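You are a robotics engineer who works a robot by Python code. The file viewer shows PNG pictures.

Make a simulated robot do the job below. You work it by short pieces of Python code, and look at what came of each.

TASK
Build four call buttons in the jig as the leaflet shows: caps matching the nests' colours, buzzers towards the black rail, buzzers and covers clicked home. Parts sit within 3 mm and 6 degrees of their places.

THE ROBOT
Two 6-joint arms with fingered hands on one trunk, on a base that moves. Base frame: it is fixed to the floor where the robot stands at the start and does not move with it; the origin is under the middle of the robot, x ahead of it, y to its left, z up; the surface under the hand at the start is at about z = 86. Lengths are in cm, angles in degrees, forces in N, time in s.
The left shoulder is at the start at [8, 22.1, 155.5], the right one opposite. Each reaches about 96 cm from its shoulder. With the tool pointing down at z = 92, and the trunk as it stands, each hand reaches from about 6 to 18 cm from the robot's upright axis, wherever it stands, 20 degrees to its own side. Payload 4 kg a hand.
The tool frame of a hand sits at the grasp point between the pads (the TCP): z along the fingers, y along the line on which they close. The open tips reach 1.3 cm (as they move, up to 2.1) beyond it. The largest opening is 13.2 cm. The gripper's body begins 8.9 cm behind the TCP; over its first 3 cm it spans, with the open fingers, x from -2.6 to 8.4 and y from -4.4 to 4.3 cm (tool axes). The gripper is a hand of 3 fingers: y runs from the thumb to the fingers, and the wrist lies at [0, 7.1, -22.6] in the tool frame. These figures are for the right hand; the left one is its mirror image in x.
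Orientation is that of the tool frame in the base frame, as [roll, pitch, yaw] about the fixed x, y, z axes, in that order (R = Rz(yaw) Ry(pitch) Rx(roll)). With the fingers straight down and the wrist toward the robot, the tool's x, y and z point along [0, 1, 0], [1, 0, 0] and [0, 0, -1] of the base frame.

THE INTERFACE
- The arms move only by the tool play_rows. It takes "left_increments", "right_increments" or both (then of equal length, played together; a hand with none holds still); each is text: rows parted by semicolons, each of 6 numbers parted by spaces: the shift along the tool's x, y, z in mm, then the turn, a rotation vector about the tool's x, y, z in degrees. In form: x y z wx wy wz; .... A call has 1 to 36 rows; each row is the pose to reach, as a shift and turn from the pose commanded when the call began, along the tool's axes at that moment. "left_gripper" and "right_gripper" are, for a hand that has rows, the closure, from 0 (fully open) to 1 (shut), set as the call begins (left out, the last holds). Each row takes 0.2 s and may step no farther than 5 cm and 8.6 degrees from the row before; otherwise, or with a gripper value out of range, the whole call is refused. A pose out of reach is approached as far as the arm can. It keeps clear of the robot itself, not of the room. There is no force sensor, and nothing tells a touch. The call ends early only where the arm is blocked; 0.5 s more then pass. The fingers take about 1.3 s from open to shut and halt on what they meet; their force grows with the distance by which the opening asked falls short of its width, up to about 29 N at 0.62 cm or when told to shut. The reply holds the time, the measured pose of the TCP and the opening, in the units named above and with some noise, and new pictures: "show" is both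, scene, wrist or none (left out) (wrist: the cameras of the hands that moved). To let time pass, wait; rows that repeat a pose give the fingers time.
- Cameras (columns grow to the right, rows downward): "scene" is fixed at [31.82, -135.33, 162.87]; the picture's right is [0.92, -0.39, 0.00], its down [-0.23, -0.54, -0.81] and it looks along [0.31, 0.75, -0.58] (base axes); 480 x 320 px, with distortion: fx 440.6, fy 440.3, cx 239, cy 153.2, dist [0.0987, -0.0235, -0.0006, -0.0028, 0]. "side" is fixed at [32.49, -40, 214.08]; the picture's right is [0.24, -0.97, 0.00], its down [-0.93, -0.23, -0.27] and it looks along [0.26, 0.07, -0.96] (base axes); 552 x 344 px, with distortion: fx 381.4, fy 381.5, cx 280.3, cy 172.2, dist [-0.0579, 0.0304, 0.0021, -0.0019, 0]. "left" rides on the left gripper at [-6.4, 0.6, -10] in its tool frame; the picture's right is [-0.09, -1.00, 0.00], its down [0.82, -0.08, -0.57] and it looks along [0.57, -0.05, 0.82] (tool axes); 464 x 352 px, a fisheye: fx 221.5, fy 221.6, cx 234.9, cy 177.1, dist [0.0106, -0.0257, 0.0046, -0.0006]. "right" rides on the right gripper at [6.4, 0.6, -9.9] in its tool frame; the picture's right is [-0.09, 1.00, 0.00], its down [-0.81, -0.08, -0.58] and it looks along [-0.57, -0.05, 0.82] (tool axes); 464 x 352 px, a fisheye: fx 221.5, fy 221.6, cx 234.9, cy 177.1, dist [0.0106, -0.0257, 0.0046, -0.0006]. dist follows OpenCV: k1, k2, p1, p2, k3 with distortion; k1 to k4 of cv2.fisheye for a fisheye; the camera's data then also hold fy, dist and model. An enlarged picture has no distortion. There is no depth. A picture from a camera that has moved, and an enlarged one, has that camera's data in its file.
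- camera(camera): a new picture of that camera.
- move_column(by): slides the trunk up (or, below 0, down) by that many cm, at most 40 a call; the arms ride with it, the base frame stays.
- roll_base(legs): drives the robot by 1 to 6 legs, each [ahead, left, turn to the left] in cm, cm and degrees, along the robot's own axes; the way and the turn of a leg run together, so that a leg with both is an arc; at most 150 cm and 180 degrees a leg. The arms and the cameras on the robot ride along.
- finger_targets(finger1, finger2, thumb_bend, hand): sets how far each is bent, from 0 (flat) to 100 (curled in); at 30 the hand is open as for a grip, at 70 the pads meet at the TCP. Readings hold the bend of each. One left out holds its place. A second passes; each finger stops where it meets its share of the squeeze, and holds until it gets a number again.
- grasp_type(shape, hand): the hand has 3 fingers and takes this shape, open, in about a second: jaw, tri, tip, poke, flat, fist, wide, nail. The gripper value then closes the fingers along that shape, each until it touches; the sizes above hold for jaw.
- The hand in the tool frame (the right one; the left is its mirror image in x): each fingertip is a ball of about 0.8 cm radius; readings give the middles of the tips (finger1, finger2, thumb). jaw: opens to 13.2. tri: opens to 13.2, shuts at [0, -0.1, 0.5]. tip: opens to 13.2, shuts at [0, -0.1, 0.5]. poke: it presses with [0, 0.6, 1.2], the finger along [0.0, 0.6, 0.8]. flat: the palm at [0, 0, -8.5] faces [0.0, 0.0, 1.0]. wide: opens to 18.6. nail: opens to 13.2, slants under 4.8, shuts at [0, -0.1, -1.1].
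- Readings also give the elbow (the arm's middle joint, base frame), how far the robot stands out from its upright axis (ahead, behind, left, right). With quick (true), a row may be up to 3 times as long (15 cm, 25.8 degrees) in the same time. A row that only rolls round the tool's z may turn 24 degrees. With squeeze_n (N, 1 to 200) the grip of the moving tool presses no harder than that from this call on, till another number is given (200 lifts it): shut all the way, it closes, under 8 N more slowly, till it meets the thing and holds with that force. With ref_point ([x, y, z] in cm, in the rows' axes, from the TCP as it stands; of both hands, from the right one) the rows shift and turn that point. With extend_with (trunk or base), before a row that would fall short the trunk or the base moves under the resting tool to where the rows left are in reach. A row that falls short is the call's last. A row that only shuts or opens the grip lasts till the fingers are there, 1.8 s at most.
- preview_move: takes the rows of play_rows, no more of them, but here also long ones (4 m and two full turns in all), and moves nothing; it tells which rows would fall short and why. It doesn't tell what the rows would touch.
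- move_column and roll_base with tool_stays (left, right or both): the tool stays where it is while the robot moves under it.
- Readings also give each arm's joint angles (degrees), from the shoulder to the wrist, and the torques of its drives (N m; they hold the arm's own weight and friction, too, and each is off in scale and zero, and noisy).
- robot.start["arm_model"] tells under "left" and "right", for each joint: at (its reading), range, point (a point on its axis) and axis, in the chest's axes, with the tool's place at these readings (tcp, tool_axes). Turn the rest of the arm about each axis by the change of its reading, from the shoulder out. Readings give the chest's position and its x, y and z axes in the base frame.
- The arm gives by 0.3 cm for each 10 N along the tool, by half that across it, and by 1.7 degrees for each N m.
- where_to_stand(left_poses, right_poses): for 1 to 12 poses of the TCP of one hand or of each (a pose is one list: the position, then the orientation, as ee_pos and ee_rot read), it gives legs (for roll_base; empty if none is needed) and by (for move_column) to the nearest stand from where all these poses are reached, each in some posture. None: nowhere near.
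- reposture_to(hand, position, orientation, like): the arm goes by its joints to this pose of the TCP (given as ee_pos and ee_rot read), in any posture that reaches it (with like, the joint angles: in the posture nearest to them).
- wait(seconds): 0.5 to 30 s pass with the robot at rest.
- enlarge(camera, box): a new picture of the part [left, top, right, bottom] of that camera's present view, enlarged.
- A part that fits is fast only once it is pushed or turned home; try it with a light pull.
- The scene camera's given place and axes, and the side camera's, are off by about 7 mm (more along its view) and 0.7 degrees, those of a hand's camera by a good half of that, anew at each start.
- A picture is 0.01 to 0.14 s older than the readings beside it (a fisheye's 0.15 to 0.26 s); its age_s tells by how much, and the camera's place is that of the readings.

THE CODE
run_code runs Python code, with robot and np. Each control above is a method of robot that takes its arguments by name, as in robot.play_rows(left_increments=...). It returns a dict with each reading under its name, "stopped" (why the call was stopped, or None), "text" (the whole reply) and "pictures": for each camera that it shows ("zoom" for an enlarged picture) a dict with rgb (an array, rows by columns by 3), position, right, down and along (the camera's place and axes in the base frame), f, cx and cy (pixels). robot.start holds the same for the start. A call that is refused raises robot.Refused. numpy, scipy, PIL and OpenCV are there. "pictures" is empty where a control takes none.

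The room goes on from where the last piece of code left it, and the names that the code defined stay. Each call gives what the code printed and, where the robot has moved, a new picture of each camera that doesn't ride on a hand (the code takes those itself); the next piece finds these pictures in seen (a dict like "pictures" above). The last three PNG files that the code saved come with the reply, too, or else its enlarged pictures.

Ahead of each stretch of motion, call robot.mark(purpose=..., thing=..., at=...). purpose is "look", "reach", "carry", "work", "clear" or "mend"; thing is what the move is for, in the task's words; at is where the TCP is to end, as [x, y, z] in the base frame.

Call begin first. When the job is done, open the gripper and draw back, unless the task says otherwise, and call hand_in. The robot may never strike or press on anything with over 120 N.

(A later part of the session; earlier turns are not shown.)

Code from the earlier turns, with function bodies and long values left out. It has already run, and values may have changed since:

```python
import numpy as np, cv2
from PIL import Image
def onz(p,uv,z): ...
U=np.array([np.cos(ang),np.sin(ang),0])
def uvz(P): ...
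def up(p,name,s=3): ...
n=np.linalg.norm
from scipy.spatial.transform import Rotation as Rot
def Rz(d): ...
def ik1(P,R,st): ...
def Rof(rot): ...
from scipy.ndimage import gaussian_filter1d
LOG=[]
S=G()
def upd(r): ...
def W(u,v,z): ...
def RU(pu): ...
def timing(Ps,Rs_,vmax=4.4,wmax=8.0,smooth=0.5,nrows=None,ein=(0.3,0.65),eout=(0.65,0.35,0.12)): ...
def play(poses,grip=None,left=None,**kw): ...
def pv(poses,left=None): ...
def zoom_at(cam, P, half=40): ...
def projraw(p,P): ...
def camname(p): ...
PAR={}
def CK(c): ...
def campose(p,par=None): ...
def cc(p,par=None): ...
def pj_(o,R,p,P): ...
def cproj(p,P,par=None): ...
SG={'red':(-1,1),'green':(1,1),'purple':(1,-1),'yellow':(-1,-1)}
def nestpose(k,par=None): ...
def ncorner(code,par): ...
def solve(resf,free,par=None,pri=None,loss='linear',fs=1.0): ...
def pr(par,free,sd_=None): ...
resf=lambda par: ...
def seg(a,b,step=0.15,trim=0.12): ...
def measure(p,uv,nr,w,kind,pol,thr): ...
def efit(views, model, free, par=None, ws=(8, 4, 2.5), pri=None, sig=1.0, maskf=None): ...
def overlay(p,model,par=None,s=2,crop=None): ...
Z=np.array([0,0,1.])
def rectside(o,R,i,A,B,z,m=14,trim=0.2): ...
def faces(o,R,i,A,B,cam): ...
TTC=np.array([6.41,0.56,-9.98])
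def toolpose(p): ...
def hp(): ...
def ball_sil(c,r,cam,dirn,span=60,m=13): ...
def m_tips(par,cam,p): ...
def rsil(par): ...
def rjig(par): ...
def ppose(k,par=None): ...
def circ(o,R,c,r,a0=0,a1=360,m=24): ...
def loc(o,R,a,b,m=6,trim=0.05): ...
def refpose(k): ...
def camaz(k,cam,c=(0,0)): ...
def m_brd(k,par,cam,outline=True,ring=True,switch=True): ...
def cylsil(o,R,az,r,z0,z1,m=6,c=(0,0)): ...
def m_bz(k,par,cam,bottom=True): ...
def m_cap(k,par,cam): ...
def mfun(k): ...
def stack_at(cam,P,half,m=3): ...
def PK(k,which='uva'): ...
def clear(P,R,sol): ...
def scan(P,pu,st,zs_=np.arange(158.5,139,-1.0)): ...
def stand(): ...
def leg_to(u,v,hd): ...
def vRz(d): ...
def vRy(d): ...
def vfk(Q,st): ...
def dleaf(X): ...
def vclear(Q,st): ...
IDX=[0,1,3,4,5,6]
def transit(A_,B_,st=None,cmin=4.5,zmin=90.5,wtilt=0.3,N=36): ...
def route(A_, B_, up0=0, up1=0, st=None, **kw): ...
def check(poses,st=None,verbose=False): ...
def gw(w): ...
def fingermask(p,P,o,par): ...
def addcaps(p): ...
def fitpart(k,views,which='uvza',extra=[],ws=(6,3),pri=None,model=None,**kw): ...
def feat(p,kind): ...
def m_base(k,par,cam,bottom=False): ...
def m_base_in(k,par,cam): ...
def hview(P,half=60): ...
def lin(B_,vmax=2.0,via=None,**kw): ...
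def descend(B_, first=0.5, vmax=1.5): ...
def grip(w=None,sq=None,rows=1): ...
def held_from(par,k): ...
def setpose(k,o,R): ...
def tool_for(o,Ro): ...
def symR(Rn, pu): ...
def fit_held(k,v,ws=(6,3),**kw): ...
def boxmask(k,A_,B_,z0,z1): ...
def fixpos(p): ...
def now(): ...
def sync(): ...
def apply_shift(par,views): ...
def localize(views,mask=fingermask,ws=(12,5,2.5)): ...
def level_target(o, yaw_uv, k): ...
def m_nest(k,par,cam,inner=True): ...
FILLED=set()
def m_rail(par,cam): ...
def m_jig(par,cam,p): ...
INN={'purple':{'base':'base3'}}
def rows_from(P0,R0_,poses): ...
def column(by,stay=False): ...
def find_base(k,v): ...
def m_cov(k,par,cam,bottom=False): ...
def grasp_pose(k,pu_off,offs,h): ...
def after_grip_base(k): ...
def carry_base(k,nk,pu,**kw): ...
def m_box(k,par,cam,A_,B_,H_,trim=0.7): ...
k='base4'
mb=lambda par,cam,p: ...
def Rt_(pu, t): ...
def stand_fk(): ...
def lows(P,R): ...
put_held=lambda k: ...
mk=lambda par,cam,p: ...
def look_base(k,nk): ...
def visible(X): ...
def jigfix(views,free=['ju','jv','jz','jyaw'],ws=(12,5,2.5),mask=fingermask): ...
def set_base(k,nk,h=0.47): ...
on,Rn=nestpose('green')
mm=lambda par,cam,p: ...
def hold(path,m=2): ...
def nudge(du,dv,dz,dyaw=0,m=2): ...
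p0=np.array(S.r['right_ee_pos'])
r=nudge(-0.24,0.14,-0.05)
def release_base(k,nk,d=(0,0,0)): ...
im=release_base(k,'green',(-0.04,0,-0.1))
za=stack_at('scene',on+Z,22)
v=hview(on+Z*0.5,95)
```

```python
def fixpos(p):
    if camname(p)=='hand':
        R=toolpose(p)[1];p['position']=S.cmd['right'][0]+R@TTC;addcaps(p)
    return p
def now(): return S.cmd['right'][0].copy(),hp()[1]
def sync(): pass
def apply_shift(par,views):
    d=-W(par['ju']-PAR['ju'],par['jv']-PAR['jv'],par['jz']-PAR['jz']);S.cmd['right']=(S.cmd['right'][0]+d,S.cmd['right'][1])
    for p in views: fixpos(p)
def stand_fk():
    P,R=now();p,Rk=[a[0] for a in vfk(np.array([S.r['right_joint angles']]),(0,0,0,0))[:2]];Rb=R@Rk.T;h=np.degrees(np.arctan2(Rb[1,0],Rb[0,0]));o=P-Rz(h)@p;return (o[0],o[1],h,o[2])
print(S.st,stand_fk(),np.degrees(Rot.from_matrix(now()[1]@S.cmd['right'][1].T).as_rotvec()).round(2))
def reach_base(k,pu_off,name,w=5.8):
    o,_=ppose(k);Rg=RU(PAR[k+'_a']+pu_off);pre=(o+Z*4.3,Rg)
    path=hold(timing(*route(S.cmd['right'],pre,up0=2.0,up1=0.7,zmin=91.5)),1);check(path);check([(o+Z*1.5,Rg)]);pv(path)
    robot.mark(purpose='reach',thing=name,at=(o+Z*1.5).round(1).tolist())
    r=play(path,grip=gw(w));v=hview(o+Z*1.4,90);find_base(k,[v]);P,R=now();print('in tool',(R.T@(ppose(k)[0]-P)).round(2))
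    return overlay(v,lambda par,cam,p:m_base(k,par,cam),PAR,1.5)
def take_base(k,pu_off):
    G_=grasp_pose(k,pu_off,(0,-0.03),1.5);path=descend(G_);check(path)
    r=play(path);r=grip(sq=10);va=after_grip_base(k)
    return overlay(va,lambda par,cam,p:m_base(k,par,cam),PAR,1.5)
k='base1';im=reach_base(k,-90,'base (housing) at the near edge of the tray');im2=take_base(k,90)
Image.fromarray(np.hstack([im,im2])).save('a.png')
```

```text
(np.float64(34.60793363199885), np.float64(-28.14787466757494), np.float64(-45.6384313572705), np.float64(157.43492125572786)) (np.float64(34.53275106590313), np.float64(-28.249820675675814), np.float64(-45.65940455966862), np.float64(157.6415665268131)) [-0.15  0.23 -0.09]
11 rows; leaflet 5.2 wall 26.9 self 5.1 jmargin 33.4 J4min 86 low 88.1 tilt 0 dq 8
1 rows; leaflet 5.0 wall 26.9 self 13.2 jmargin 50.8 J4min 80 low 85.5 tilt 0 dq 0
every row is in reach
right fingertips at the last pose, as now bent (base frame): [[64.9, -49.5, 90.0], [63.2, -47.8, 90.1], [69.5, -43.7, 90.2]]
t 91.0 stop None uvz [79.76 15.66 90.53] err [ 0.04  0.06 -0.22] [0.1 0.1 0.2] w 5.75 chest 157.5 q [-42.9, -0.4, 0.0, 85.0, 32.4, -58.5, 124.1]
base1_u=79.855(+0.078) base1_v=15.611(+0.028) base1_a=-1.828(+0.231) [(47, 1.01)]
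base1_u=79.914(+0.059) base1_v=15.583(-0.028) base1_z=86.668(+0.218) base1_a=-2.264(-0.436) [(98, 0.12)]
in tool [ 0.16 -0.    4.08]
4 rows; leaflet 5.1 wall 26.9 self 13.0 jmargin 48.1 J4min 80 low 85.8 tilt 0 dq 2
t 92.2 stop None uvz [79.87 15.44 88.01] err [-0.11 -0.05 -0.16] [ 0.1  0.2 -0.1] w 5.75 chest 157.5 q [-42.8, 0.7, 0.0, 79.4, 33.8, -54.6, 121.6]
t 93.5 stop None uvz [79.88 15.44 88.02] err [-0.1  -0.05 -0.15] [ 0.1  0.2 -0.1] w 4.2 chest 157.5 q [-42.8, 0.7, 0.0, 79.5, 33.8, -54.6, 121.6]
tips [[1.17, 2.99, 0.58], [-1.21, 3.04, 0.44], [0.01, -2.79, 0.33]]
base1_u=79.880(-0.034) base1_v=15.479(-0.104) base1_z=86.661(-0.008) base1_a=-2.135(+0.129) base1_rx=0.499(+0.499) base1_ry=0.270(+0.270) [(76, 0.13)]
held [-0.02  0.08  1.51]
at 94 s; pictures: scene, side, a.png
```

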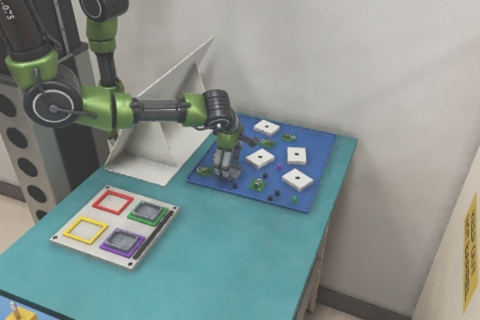

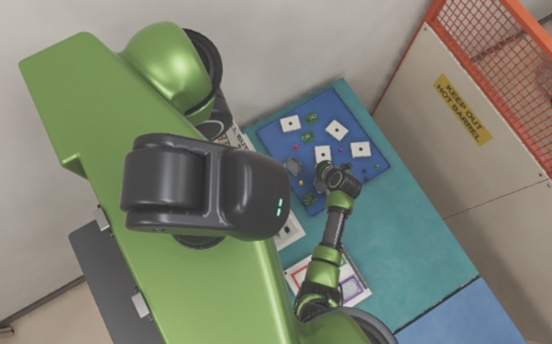

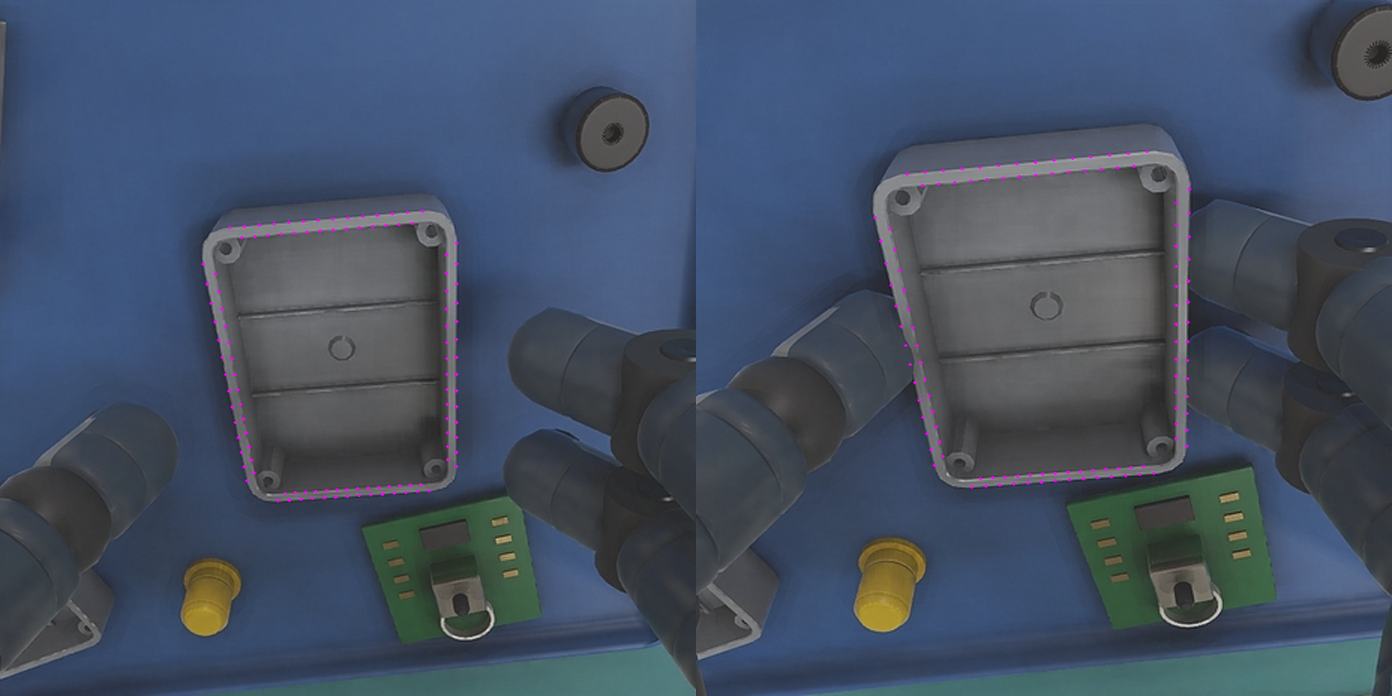

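```python
def look_base(k,nk):
    put_held(k);v=hview(ppose(k)[0]+Z*0.5,95)
    assert S.r['right_width']>3.5,'lost'
    fit_held(k,[v])
    vs=[v]+[hview(nestpose(a)[0],50) for a in SG if a!=nk and visible(nestpose(a)[0])]
    localize(vs,boxmask(k,3.1,2.4,-0.05,1.5));put_held(k);print('part-nest',uvz(ppose(k)[0]-nestpose(nk)[0]).round(2),round(PAR[k+'_a'],1))
    return overlay(v,lambda par,cam,p:m_base(k,par,cam)+m_jig(par,cam,p),PAR,1.5)
def carry_base(k,nk,pu,**kw):
    on,Rn=nestpose(nk);Rt=RU(pu);pre=(on+Z*2.4-Rt@S.held[0],Rt)
    path=hold(timing(*route(S.cmd['right'],pre,up0=3.0,up1=1.0,zmin=91.5,**kw),ein=(0.2,0.45,0.75)),1);check(path);pv(path)
    robot.mark(purpose='carry',thing=f'base (housing) to the {nk} nest',at=(on+Z*2).round(1).tolist())
    r=play(path);return look_base(k,nk)
def lower_base(k,nk,h=0.48):
    on,Rn=nestpose(nk);T_=level_target(on+Z*h,PAR['jyaw'],k)
    path=hold(descend(T_,vmax=1.0),1);check(path);r=play(path);return look_base(k,nk)
im=carry_base(k,'red',-90);im2=lower_base(k,'red')
Image.fromarray(np.hstack([im,im2])).save('a.png')
```

```text
13 rows; leaflet 4.5 wall 27.0 self 8.0 jmargin 19.8 J4min 82 low 86.6 tilt 1 dq 8
every row is in reach
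right fingertips at the last pose, as now bent (base frame): [[33.9, -50.3, 90.6], [32.2, -48.6, 90.6], [37.2, -45.4, 90.7]]
t 97.1 stop None uvz [58.41 -7.91 91.13] err [-0.1   0.05 -0.17] [-0.2 -0.1 -0. ] w 4.22 chest 157.5 q [-18.4, -46.1, 0.0, 116.5, 42.9, -63.3, 90.7]
base1_u=58.531(+0.034) base1_v=-7.977(-0.024) base1_z=89.850(+0.058) base1_a=0.258(-0.014) base1_rx=1.140(+0.725) base1_ry=-0.299(-0.196) [(73, 0.21)]
held [0.01 0.1  1.45]
jig shift {'ju': 0.242, 'jv': 0.168, 'jz': 0.086} [(60, 0.21), (95, 0.27)]
part-nest [-0.21 -0.19  2.37] 0.3
5 rows; leaflet 7.1 wall 50.3 self 8.0 jmargin 19.9 J4min 113 low 86.9 tilt 0 dq 2
t 98.3 stop None uvz [58.6  -7.79 89.37] err [ 0.12 -0.04  0.05] [-0.4  0.1  0.1] w 4.23 chest 157.52 q [-18.9, -44.4, 0.0, 112.7, 43.5, -61.5, 89.7]
base1_u=58.514(+0.021) base1_v=-7.964(-0.009) base1_z=87.902(+0.030) base1_a=0.350(+0.117) base1_rx=0.749(-0.220) base1_ry=-0.429(-0.220) [(75, 0.24)]
held [0.03 0.11 1.42]
jig shift {'ju': -0.125, 'jv': -0.048, 'jz': -0.093} [(48, 0.64), (108, 0.29)]
part-nest [0.14 0.03 0.6 ] 0.3
at 98 s; pictures: scene, side, a.png
```

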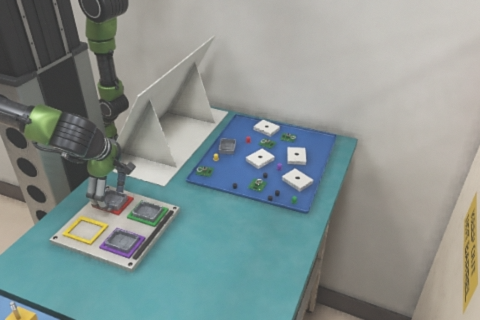

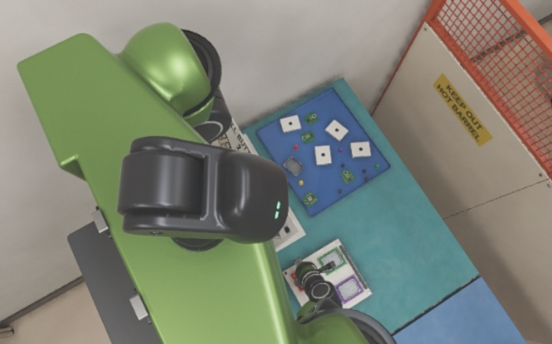

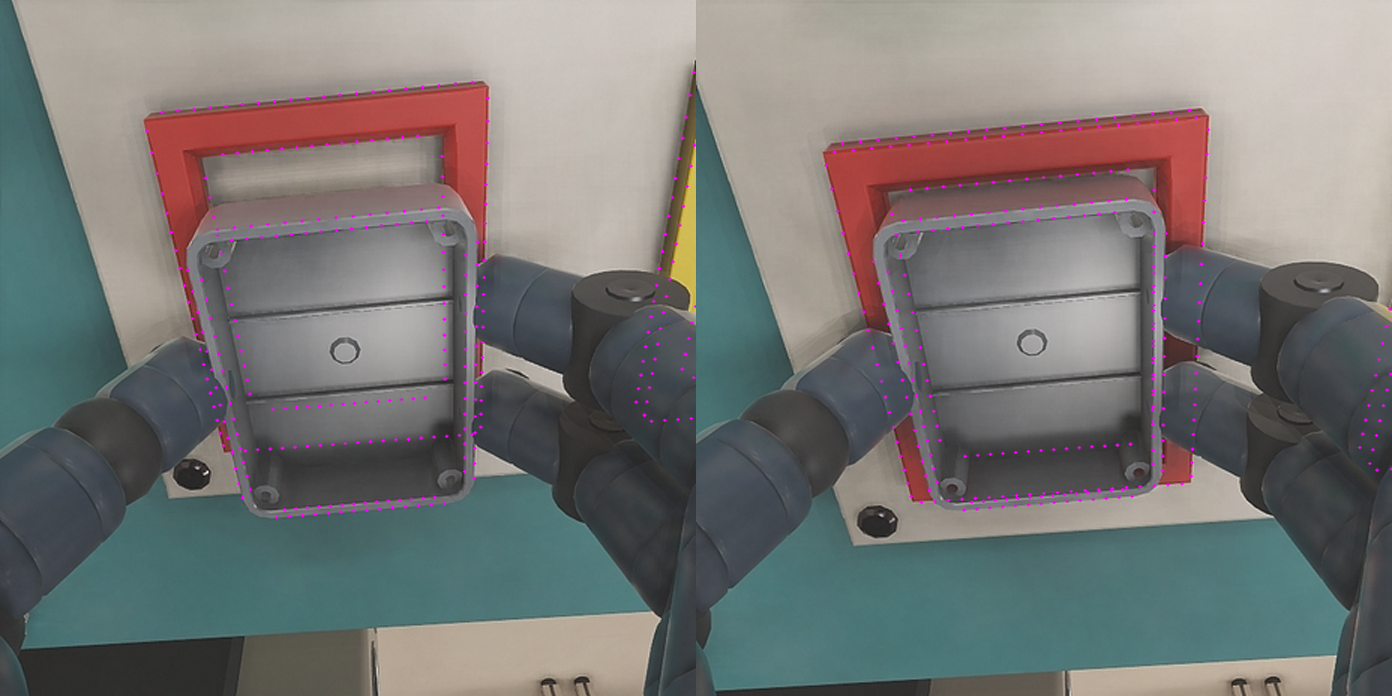

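```python
def release_base(k,nk,d=(0,0,0)):
    on,Rn=nestpose(nk)
    robot.mark(purpose='clear',thing=f'base (housing) in the {nk} nest',at=S.cmd['right'][0].round(1).tolist())
    B_=(S.cmd['right'][0]+W(*d),S.cmd['right'][1]);r=play([B_,B_,B_],grip=gw(5.5));FILLED.add(nk);INN[nk]={'base':k}
    setpose(k,on,Rn);v=hview(on+Z*0.5,95);localize([v]+[hview(nestpose(a)[0],50) for a in SG if a!=nk and visible(nestpose(a)[0])],boxmask(k,3.1,2.4,-0.05,1.5),ws=(8,4,2.5))
    par=fitpart(k,[v],which=['u','v','z','a','rx','ry'],ws=(6,3));za=stack_at('scene',on+Z,22);ps=fitpart(k,[za],which='uv',ws=(6,3,2))
    ok=abs(par[k+'_z']-on[2])<0.15 and abs(par[k+'_rx'])<1.5 and abs(par[k+'_ry'])<1.5
    return np.hstack([overlay(v,mm,PAR,1.5),overlay(za,mm,PAR,2.175)]),ok
im,ok=release_base(k,'red',(-0.08,0,-0.05));Image.fromarray(im).save('a.png');print(ok)
if ok:
    k='base2';im=reach_base(k,90,'base (housing) by the leaflet');Image.fromarray(im).save('b.png')
```

```text
t 99.9 stop None uvz [58.64 -7.65 89.23] err [ 0.19  0.03 -0.13] [-0.2 -0.1  0.1] w 5.59 chest 157.5 q [-19.0, -44.3, 0.0, 112.4, 43.7, -61.2, 89.5]
jig shift {'ju': -0.102, 'jv': 0.021, 'jz': 0.176} [(70, 0.49), (106, 0.25)]
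base1_u=58.564(+0.069) base1_v=-7.946(+0.005) base1_z=87.426(+0.034) base1_a=0.084(-0.046) base1_rx=-0.107(-0.107) base1_ry=0.246(+0.246) [(98, 0.19)]
base1_u=58.552(+0.058) base1_v=-7.934(+0.016) [(64, 0.3)]
True
18 rows; leaflet 4.4 wall 13.0 self 8.1 jmargin 5.1 J4min 43 low 88.0 tilt 3 dq 8
1 rows; leaflet 3.6 wall 13.0 self 16.4 jmargin 18.3 J4min 30 low 85.5 tilt 0 dq 0
every row is in reach
right fingertips at the last pose, as now bent (base frame): [[74.4, -35.3, 90.2], [73.2, -37.4, 90.2], [67.4, -33.1, 90.3]]
t 104.6 stop None uvz [74.04 26.25 90.55] err [-0.05  0.17 -0.2 ] [0.  0.1 0. ] w 5.8 chest 157.55 q [-57.8, 30.0, 0.0, 42.7, 25.0, -104.3, 38.7]
base2_u=74.353(+0.149) base2_v=25.836(-0.326) base2_a=-71.567(+0.053) [(55, 0.35)]
base2_u=74.356(+0.003) base2_v=25.865(+0.029) base2_z=86.523(+0.073) base2_a=-71.724(-0.157) [(100, 0.31)]
in tool [-0.33  0.05  4.23]
at 105 s; pictures: scene, side, a.png, b.png
```

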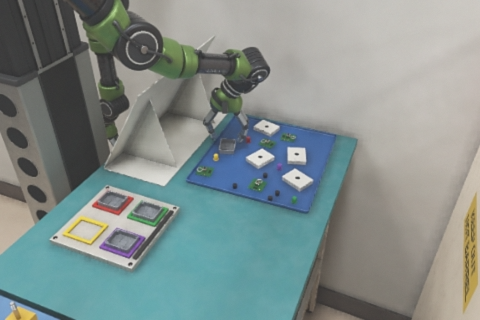

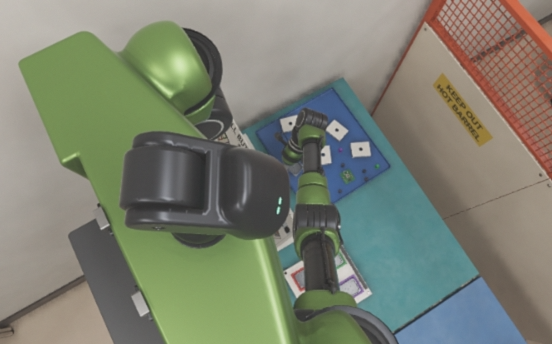

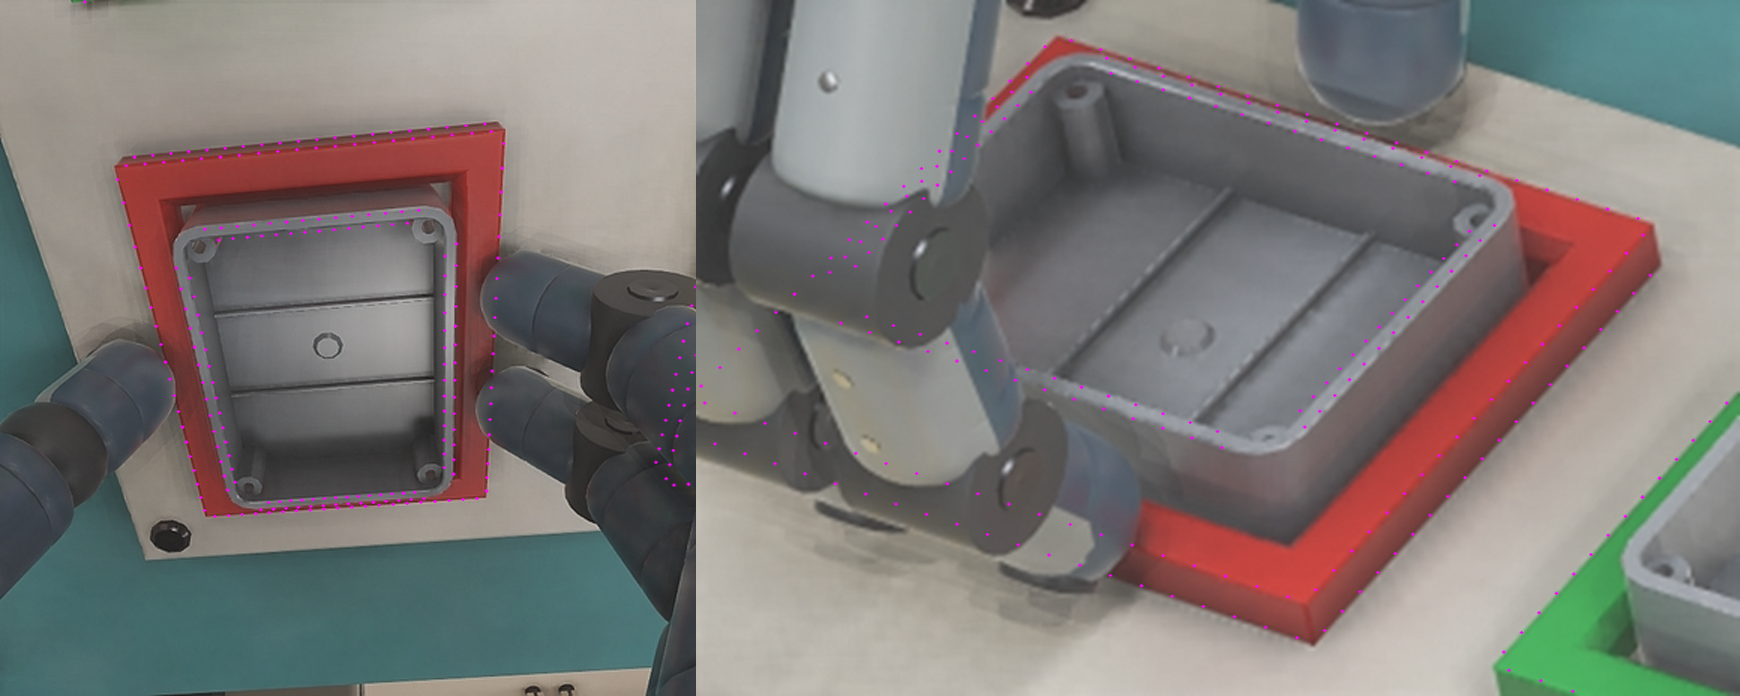

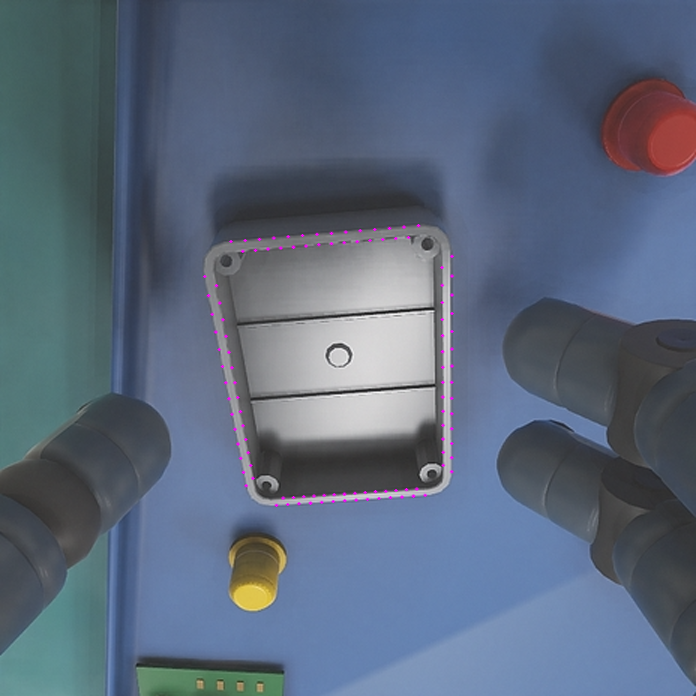

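```python
im=take_base(k,90)
assert 4<S.r['right_width']<4.6 and 1.3<S.held[0][2]<1.62
im2=carry_base(k,'yellow',90);im3=lower_base(k,'yellow')
Image.fromarray(np.hstack([im,im3])).save('a.png')
```

```text
4 rows; leaflet 3.8 wall 13.1 self 15.8 jmargin 11.4 J4min 32 low 85.6 tilt 0 dq 5
t 105.8 stop None uvz [74.35 25.95 88.11] err [0.03 0.08 0.09] [0.1 0.2 0.2] w 5.79 chest 157.56 q [-57.3, 34.1, 0.0, 30.7, 24.2, -97.2, 35.0]
t 107.2 stop None uvz [74.31 25.95 88.06] err [0.   0.11 0.04] [0.  0.1 0.2] w 4.2 chest 157.55 q [-57.4, 34.0, 0.0, 30.7, 24.2, -97.1, 35.0]
tips [[1.17, 2.89, 0.55], [-1.13, 2.84, 0.52], [0.06, -2.9, 0.43]]
base2_u=74.404(+0.048) base2_v=25.961(+0.096) base2_z=86.507(-0.016) base2_a=-71.676(+0.048) base2_rx=-0.138(-0.138) base2_ry=-0.217(-0.217) [(77, 0.18)]
held [0.08 0.05 1.52]
19 rows; leaflet 4.2 wall 13.4 self 10.9 jmargin 4.7 J4min 36 low 86.4 tilt 24 dq 12
every row is in reach
right fingertips at the last pose, as now bent (base frame): [[29.2, -51.7, 90.8], [30.8, -53.4, 90.8], [25.8, -56.6, 90.9]]
t 112.5 stop None uvz [ 58.65 -18.16  91.53] err [0.1  0.02 0.22] [-0.1 -0.1  0.2] w 0.01 chest 157.57 q [-42.7, -43.2, 0.0, 116.2, -28.8, -101.1, -45.7]
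Traceback (most recent call last):
  File "code70", line 3, in <module>
    im2=carry_base(k,'yellow',90);im3=lower_base(k,'yellow')
  File "code68", line 12, in carry_base
    r=play(path);return look_base(k,nk)
                        ~~~~~~~~~^^^^^^
  File "code68", line 3, in look_base
    assert S.r['right_width']>3.5,'lost'
           ^^^^^^^^^^^^^^^^^^^^^^
AssertionError: lost
at 112 s; pictures: scene, side, 761_zoom.png, 767_zoom.png
```

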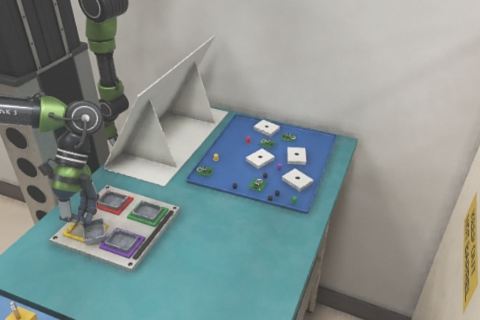

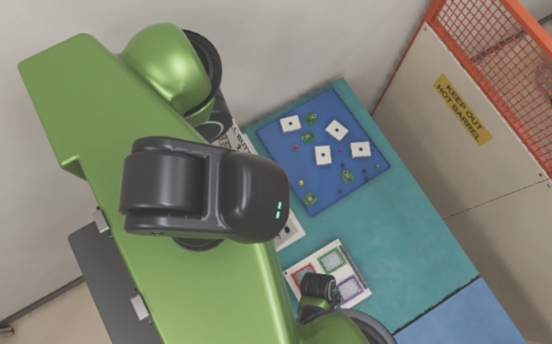

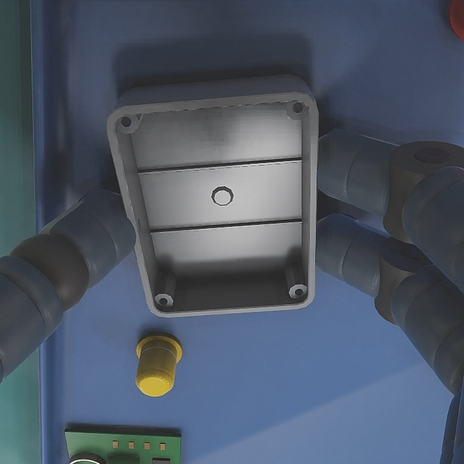

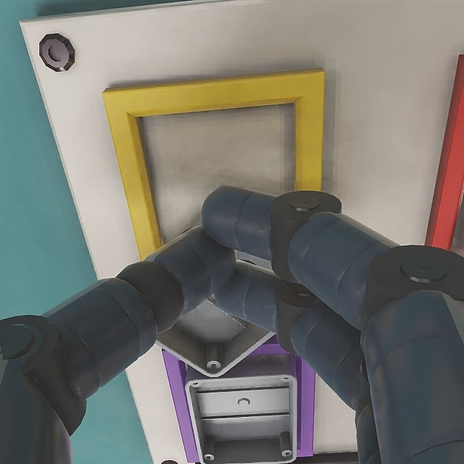

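```python
Pg=np.array(LOG[-2]['right_ee_pos']);Rg=Rof(LOG[-2]['right_ee_rot']);on,Rn=nestpose('yellow');Rt=RU(90);pre=(on+Z*2.4-Rt@S.held[0],Rt)
pp_=timing(*route((Pg,Rg),pre,up0=3.0,up1=1.0,zmin=91.5),ein=(0.2,0.45,0.75));tips=np.array(LOG[-2]['right_fingertips'])
Q=check(pp_)
for (P_,R_),q in zip(pp_,Q): print(uvz(P_).round(1),q[IDX].round(0),np.round(lows(P_,R_),1),uvz(R_[:,2]).round(2))
za=stack_at('scene',W(62,-17,89),32);up(za,'a.png',2.5)
za2=stack_at('scene',W(64,-13,89),65);up(za2,'b.png',2.5)
```

```text
18 rows; leaflet 4.2 wall 13.3 self 10.9 jmargin 4.7 J4min 36 low 86.5 tilt 24 dq 12
[74.5 25.9 88.9] [ -57.   32.   36.   24. -100.   36.] [87.4 86.9 87.4] [-0.  0. -1.]
[75.1 25.8 90.6] [ -56.   29.   44.   25. -105.   37.] [89.  88.7 89.2] [ 0.    0.02 -1.  ]
[77.4 25.1 92.6] [ -53.   26.   54.   25. -108.   36.] [90.7 90.8 91. ] [ 0.03  0.08 -1.  ]
[80.5 22.8 94.1] [ -49.   20.   66.   23. -110.   31.] [91.9 92.5 92.3] [ 0.09  0.17 -0.98]
[81.7 19.3 94.8] [ -46.   13.   78.   19. -110.   23.] [92.3 92.8 92.7] [ 0.16  0.25 -0.95]
[81.3 15.6 95. ] [ -44.    5.   87.   14. -110.   15.] [92.4 92.7 92.7] [ 0.22  0.29 -0.93]
[80.  11.8 95. ] [ -42.   -1.   95.    8. -110.    6.] [92.5 92.5 92.6] [ 0.25  0.31 -0.92]
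[78.1  8.1 95.1] [ -42.   -8.  102.    3. -110.   -2.] [92.6 92.5 92.6] [ 0.26  0.32 -0.91]
[76.1  4.5 95.2] [ -41.  -13.  107.   -3. -110.  -10.] [92.9 92.6 92.7] [ 0.25  0.31 -0.92]
[73.9  0.9 95.3] [ -40.  -18.  112.   -7. -110.  -17.] [92.9 92.8 92.8] [ 0.23  0.29 -0.93]
[71.6 -2.5 95.3] [ -39.  -23.  115.  -12. -110.  -24.] [93.  93.1 93.1] [ 0.2   0.25 -0.95]
[69.1 -5.9 95.4] [ -39.  -28.  118.  -16. -110.  -31.] [93.1 93.3 93.3] [ 0.16  0.21 -0.96]
[66.6 -9.2 95.2] [ -38.  -32.  120.  -20. -110.  -37.] [93.1 93.5 93.3] [ 0.12  0.16 -0.98]
[ 63.9 -12.3  94.8] [ -38.  -36.  121.  -24. -108.  -42.] [92.9 93.2 93.1] [ 0.07  0.1  -0.99]
[ 61.2 -15.4  93.8] [ -39.  -40.  120.  -27. -106.  -46.] [92.1 92.  92.3] [ 0.03  0.05 -1.  ]
[ 59.6 -17.2  92.6] [ -40.  -42.  118.  -29. -103.  -47.] [91.  90.7 91.2] [ 0.01  0.02 -1.  ]
[ 58.8 -18.   91.7] [ -41.  -43.  117.  -29. -101.  -47.] [90.1 89.7 90.2] [ 0.  0. -1.]
[ 58.6 -18.2  91.3] [ -41.  -43.  116.  -29. -100.  -47.] [89.8 89.3 89.8] [ 0.  0. -1.]
at 112 s; pictures: a.png, b.png
```

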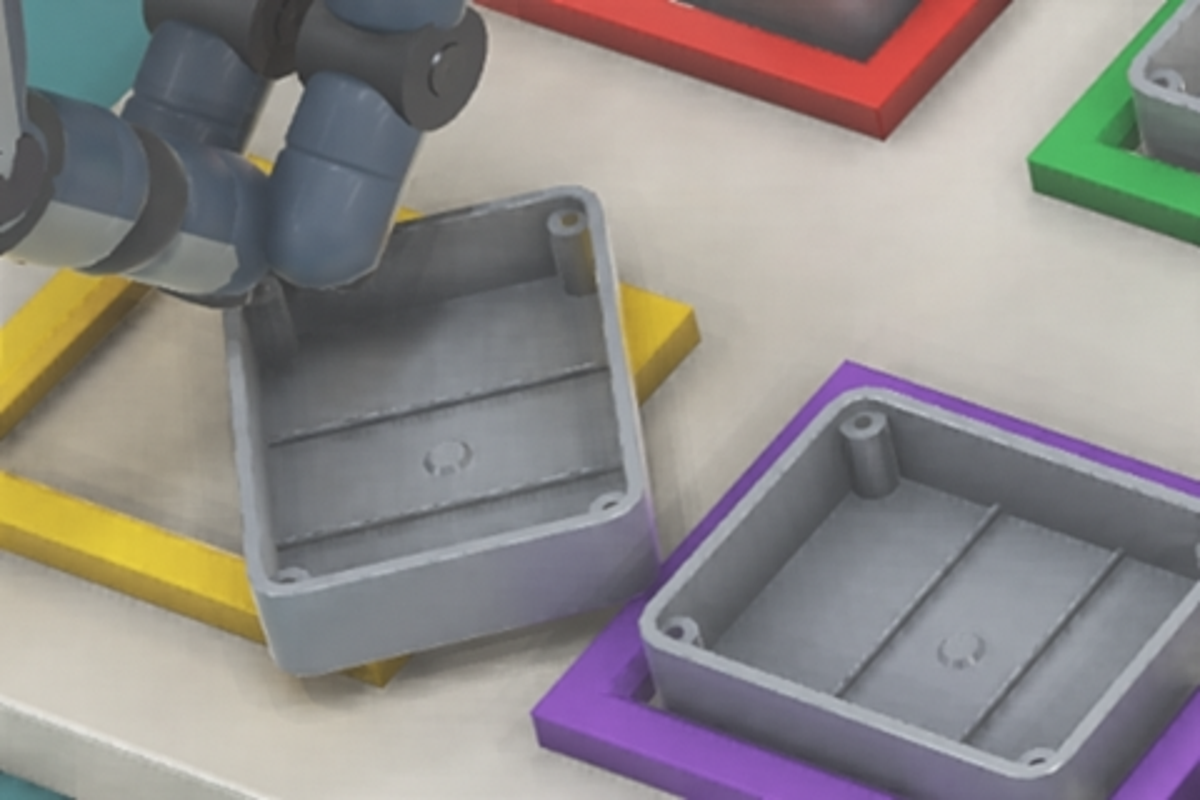

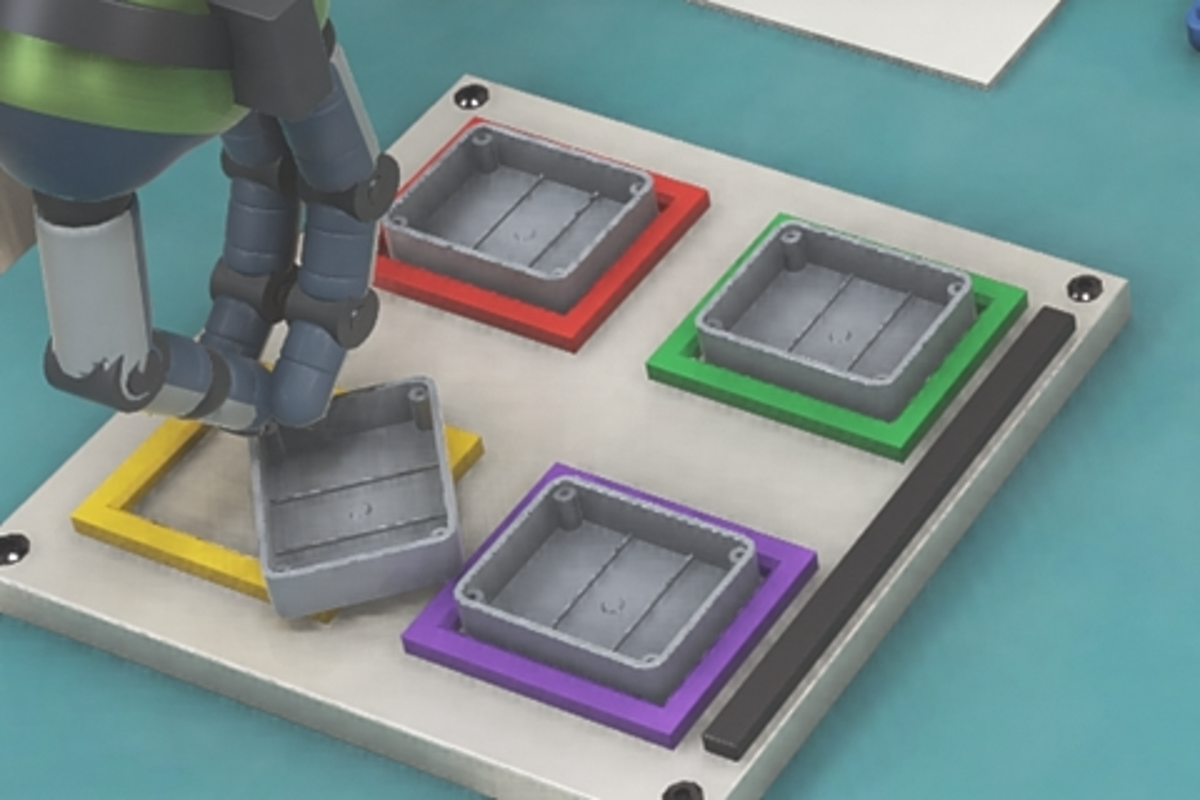

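```python
from scipy.interpolate import CubicSpline
def drift(poses,st,start):
    Q=np.array([ik1(P,R,st)[0] for P,R in [start]+poses]);t=np.arange(len(Q))*0.2
    tt=np.arange(-0.5,t[-1]+0.8,0.01);Qd=np.stack([np.interp(tt,t,Q[:,j]) for j in range(7)],1);Qd=gaussian_filter1d(Qd,10,axis=0,mode='nearest')
    dq=np.gradient(Qd,0.01,axis=0);h=0.05;f=lambda Q:(lambda P,R:P+R[:,:,2]*0.5)(*vfk(Q,st)[:2]);R=vfk(Qd,st)[1]
    b=(f(Qd+dq*h)+f(Qd-dq*h)-2*f(Qd))/h**2;a=np.gradient(np.gradient(f(Qd),0.01,axis=0),0.01,axis=0)
    bt=np.einsum('nji,nj->ni',R,b);return np.cumsum(bt,0)*0.01,n(a,axis=1).max(),np.abs(dq).max(0)
print([ (i,l['time_s'],l['right_width']) for i,l in enumerate(LOG)])
def stof(l):
    c=l['chest position'];ax=l['chest axes'][0];return (c[0],c[1],np.degrees(np.arctan2(ax[1],ax[0])),c[2])
def pose(l): return np.array(l['right_ee_pos']),Rof(l['right_ee_rot'])
T={l['time_s']:l for l in LOG}
for name,a_,b_,kw in [('base3 ok',25.7,31.5,{}),('base4 lost',45.3,51.4,{}),('pinch .58',66.8,72.9,dict(wtilt=0)),('base4 ok',81.6,84.8,{}),('base1 ok',93.5,97.1,{}),('base2 lost',107.2,112.5,{})]:
    st=stof(T[a_]);p_=timing(*route(pose(T[a_]),pose(T[b_]),up0=3.0,up1=1.0,zmin=91.5,st=st,**kw),ein=(0.2,0.45,0.75))
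    D,am,dqm=drift(p_,st,pose(T[a_]));print(name,len(p_),'sum of bias (tool)',D[-1].round(1),'amax',round(am),'rates',dqm[IDX].round(0))
```

```text
[(0, 3.0, 13.19), (1, 5.7, 13.19), (2, 12.7, 13.19), (3, 17.6, 13.19), (4, 22.7, 5.78), (5, 24.3, 5.68), (6, 25.7, 4.27), (7, 31.5, 4.21), (8, 32.7, 4.21), (9, 34.1, 5.47), (10, 41.5, 6.86), (11, 42.9, 6.86), (12, 44.0, 6.86), (13, 45.3, 5.6), (14, 51.4, 0.03), (15, 53.1, 0.03), (16, 54.9, 0.03), (17, 55.8, 13.1), (18, 63.5, 5.99), (19, 64.1, 5.99), (20, 65.5, 5.99), (21, 66.8, 4.46), (22, 72.9, 4.42), (23, 74.2, 4.42), (24, 75.5, 6.69), (25, 79.0, 6.01), (26, 80.2, 6.01), (27, 81.6, 4.2), (28, 84.8, 4.21), (29, 85.9, 4.21), (30, 86.8, 4.21), (31, 87.8, 5.59), (32, 91.0, 5.75), (33, 92.2, 5.75), (34, 93.5, 4.2), (35, 97.1, 4.22), (36, 98.3, 4.23), (37, 99.9, 5.59), (38, 104.6, 5.8), (39, 105.8, 5.79), (40, 107.2, 4.2), (41, 112.5, 0.01)]
base3 ok 23 sum of bias (tool) [ 11.  -11.6 -25.8] amax 44 rates [21. 26. 32. 28. 29. 57.]
base4 lost 25 sum of bias (tool) [-60.8 -25.5 -10.1] amax 45 rates [55. 32. 32. 14. 34. 33.]
pinch .58 27 sum of bias (tool) [-29.6  20.   -8.3] amax 24 rates [20.  7. 20. 45. 11.  8.]
base4 ok 10 sum of bias (tool) [ -1.9   4.9 -11.5] amax 58 rates [ 7. 34. 43.  1. 17. 16.]
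base1 ok 12 sum of bias (tool) [ -9.4 -14.1 -14.8] amax 50 rates [21. 32. 39.  9. 18. 31.]
base2 lost 18 sum of bias (tool) [ -0.3 -12.7 -32.9] amax 52 rates [20. 35. 58. 27. 19. 42.]
at 112 s; pictures: none, as the robot has not moved
```

```python
k='base2';c_=(np.array([(568,220),(607,502),(291,576),(268,287)])+.5)/2.5-.5
X=uvz(onz(cc(za),c_,87.97+1.35));print(X.round(2));c=X.mean(0);d=(X[1]-X[0]+X[2]-X[3])
PAR.update({k+'_u':c[0],k+'_v':c[1],k+'_z':87.97,k+'_a':np.degrees(np.arctan2(d[1],d[0])),k+'_rx':0.,k+'_ry':0.})
v=hview(ppose(k)[0]+Z*1.4,80);vj=[hview(nestpose('yellow')[0]-U*2,70),hview(nestpose('red')[0],50)];localize(vj,boxmask(k,3.1,2.4,-0.05,1.5));fixpos(v)
mb2=lambda par,cam,p:m_base(k,par,cam)+([e for e in m_box(k,par,cam,3,2.3,1.45)] if camname(p)=='scene' else [])
par=fitpart(k,[za,v],which=['u','v','z','a','rx','ry'],ws=(8,4,2.5),model=mb2,pri={k+'_rx':(0,5),k+'_ry':(0,5)});PAR.update(par)
Image.fromarray(np.hstack([overlay(v,mb2,PAR,1.5),overlay(za,mb2,PAR,2.175)])).save('a.png')
o,Ro=ppose(k)
for dz in(0,1.1):
  for pu in(PAR[k+'_a']+90,PAR[k+'_a']+100,PAR[k+'_a']+110):
    print(round(pu),dz,[ik1(o+Z*h,RU(pu),(*S.st[:3],S.st[3]+dz))[0][IDX].round(0) for h in(1.45,3.5)])
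```

```text
[[ 61.06 -15.41  89.32]
 [ 64.46 -19.16  89.32]
 [ 61.74 -21.64  89.32]
 [ 58.37 -17.85  89.32]]
jig shift {'ju': 0.135, 'jv': 0.052, 'jz': -0.153} [(60, 0.31), (103, 0.23)]
base2_u=61.362(-0.047) base2_v=-18.538(-0.023) base2_z=88.031(+0.061) base2_a=-47.375(+0.668) base2_rx=-0.661(-0.661) base2_ry=0.246(+0.246) [(109, 0.22), (6, 0.07)]
43 0 [array([ -12.,  -34.,  109.,  -20., -110.,  -32.]), array([ -12.,  -35.,  113.,  -21., -113.,  -33.])]
53 0 [array([ -16.,  -35.,  110.,  -24., -108.,  -37.]), array([ -16.,  -36.,  114.,  -24., -110.,  -38.])]
63 0 [array([ -20.,  -36.,  110.,  -27., -105.,  -42.]), array([ -20.,  -37.,  114.,  -27., -107.,  -44.])]
43 1.1 [array([ -12.,  -33.,  107.,  -20., -109.,  -31.]), array([ -12.,  -34.,  111.,  -21., -112.,  -32.])]
53 1.1 [array([ -16.,  -34.,  107.,  -23., -106.,  -36.]), array([ -16.,  -35.,  112.,  -24., -109.,  -38.])]
63 1.1 [array([ -20.,  -35.,  108.,  -26., -103.,  -42.]), array([ -20.,  -36.,  112.,  -27., -106.,  -43.])]
at 112 s; pictures: a.png
```

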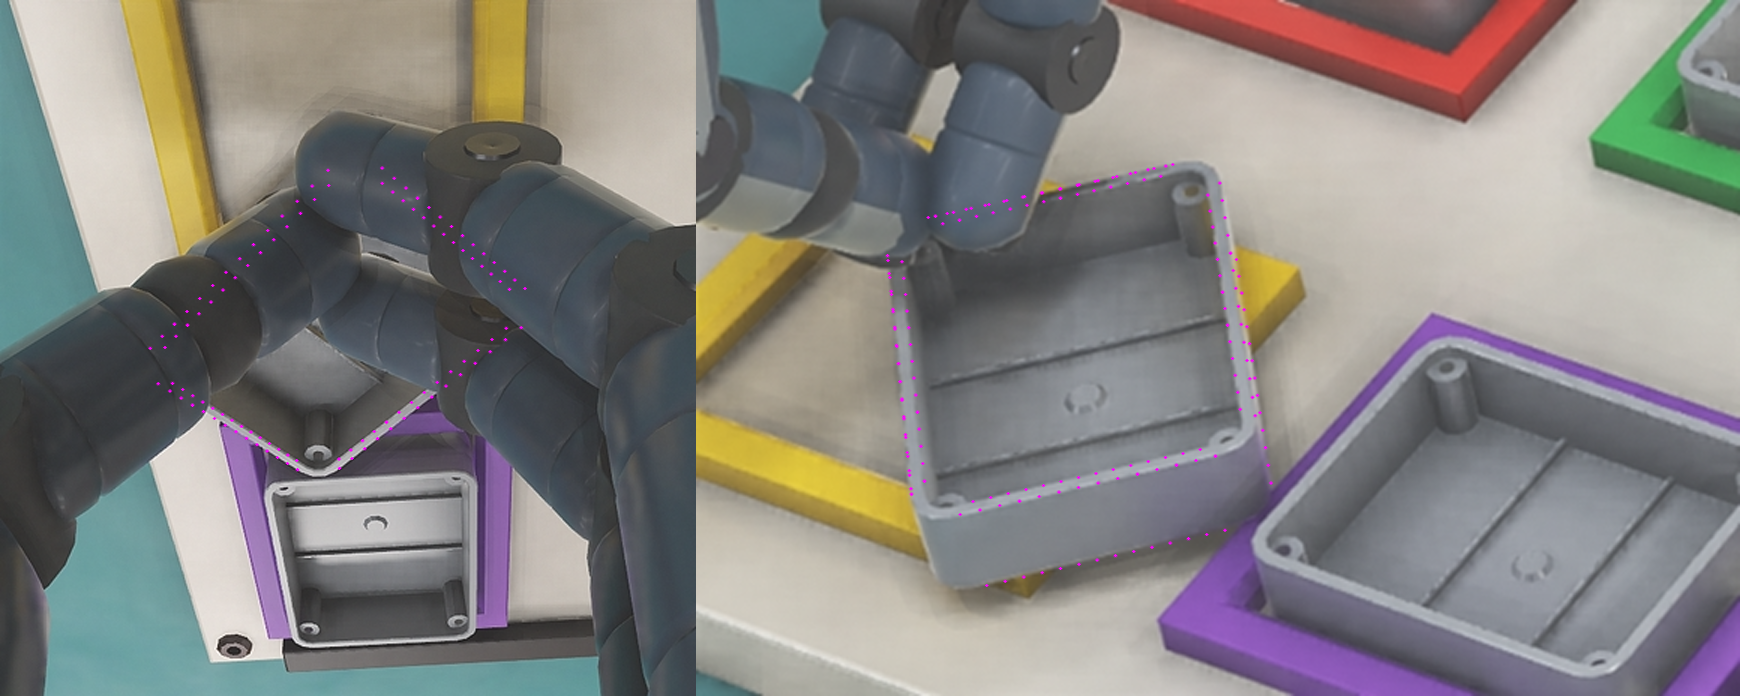

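```python
Rg=RU(PAR[k+'_a']+90);pre=(o+Z*3.35-Ro[:,0]*0.6,Rg)
robot.mark(purpose='mend',thing='base (housing) lying askew on the yellow nest',at=(o+Z*1.4).round(1).tolist())
path=hold(lin(pre,vmax=2,ein=(0.3,0.65)),1);check(path);pv(path)
r=play(path,grip=gw(5.7));v=hview(o+Z*1.4,90);find_base(k,[v]);P,R=now();ho=R.T@(ppose(k)[0]-P);print('in tool',ho.round(2))
G_=grasp_pose(k,90,(np.sign(ho[0])*0.6,-0.03),1.42);path=descend(G_,vmax=1.0);check(path)
r=play(path);r=grip(sq=6);va=after_grip_base(k)
Image.fromarray(np.hstack([overlay(v,lambda par,cam,p:m_base(k,par,cam),PAR,1.5),overlay(va,lambda par,cam,p:m_base(k,par,cam),PAR,1.5)])).save('a.png')
```

```text
10 rows; leaflet 8.4 wall 53.1 self 7.4 jmargin 1.5 J4min 113 low 89.0 tilt 0 dq 5
every row is in reach
right fingertips at the last pose, as now bent (base frame): [[30.3, -55.0, 90.8], [30.1, -57.4, 90.9], [29.5, -56.2, 91.0]]
t 114.8 stop None uvz [ 61.01 -18.07  91.29] err [ 0.06 -0.02 -0.09] [-0.3 -0.3 -0. ] w 5.63 chest 157.57 q [-15.6, -34.6, 0.0, 112.7, -18.7, -113.6, -28.8]
base2_u=61.346(-0.016) base2_v=-18.666(-0.127) base2_a=-47.295(+0.080) [(39, 0.34)]
base2_u=61.307(-0.039) base2_v=-18.616(+0.050) base2_z=88.203(+0.171) base2_a=-47.645(-0.351) [(98, 0.34)]
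in tool [-0.6  -0.11  3.19]
4 rows; leaflet 10.9 wall 55.2 self 7.2 jmargin 2.1 J4min 110 low 87.2 tilt 0 dq 1
t 116.0 stop None uvz [ 61.15 -17.95  89.65] err [ 0.3  -0.02  0.03] [-0.3 -0.3  0.3] w 5.63 chest 157.57 q [-15.5, -33.8, 0.0, 109.4, -18.4, -111.1, -28.1]
t 117.4 stop None uvz [ 61.15 -17.95  89.64] err [ 0.3  -0.02  0.02] [-0.3 -0.3  0.3] w 4.19 chest 157.57 q [-15.5, -33.8, 0.0, 109.4, -18.4, -111.1, -28.1]
tips [[1.21, 2.87, 0.5], [-1.19, 2.97, 0.48], [-0.04, -2.95, 0.38]]
base2_u=61.304(-0.004) base2_v=-18.653(-0.037) base2_z=88.183(-0.019) base2_a=-48.114(-0.469) base2_rx=-0.262(+0.399) base2_ry=0.627(+0.381) [(69, 0.2)]
held [-0.61 -0.06  1.44]
at 117 s; pictures: scene, side, a.png
```

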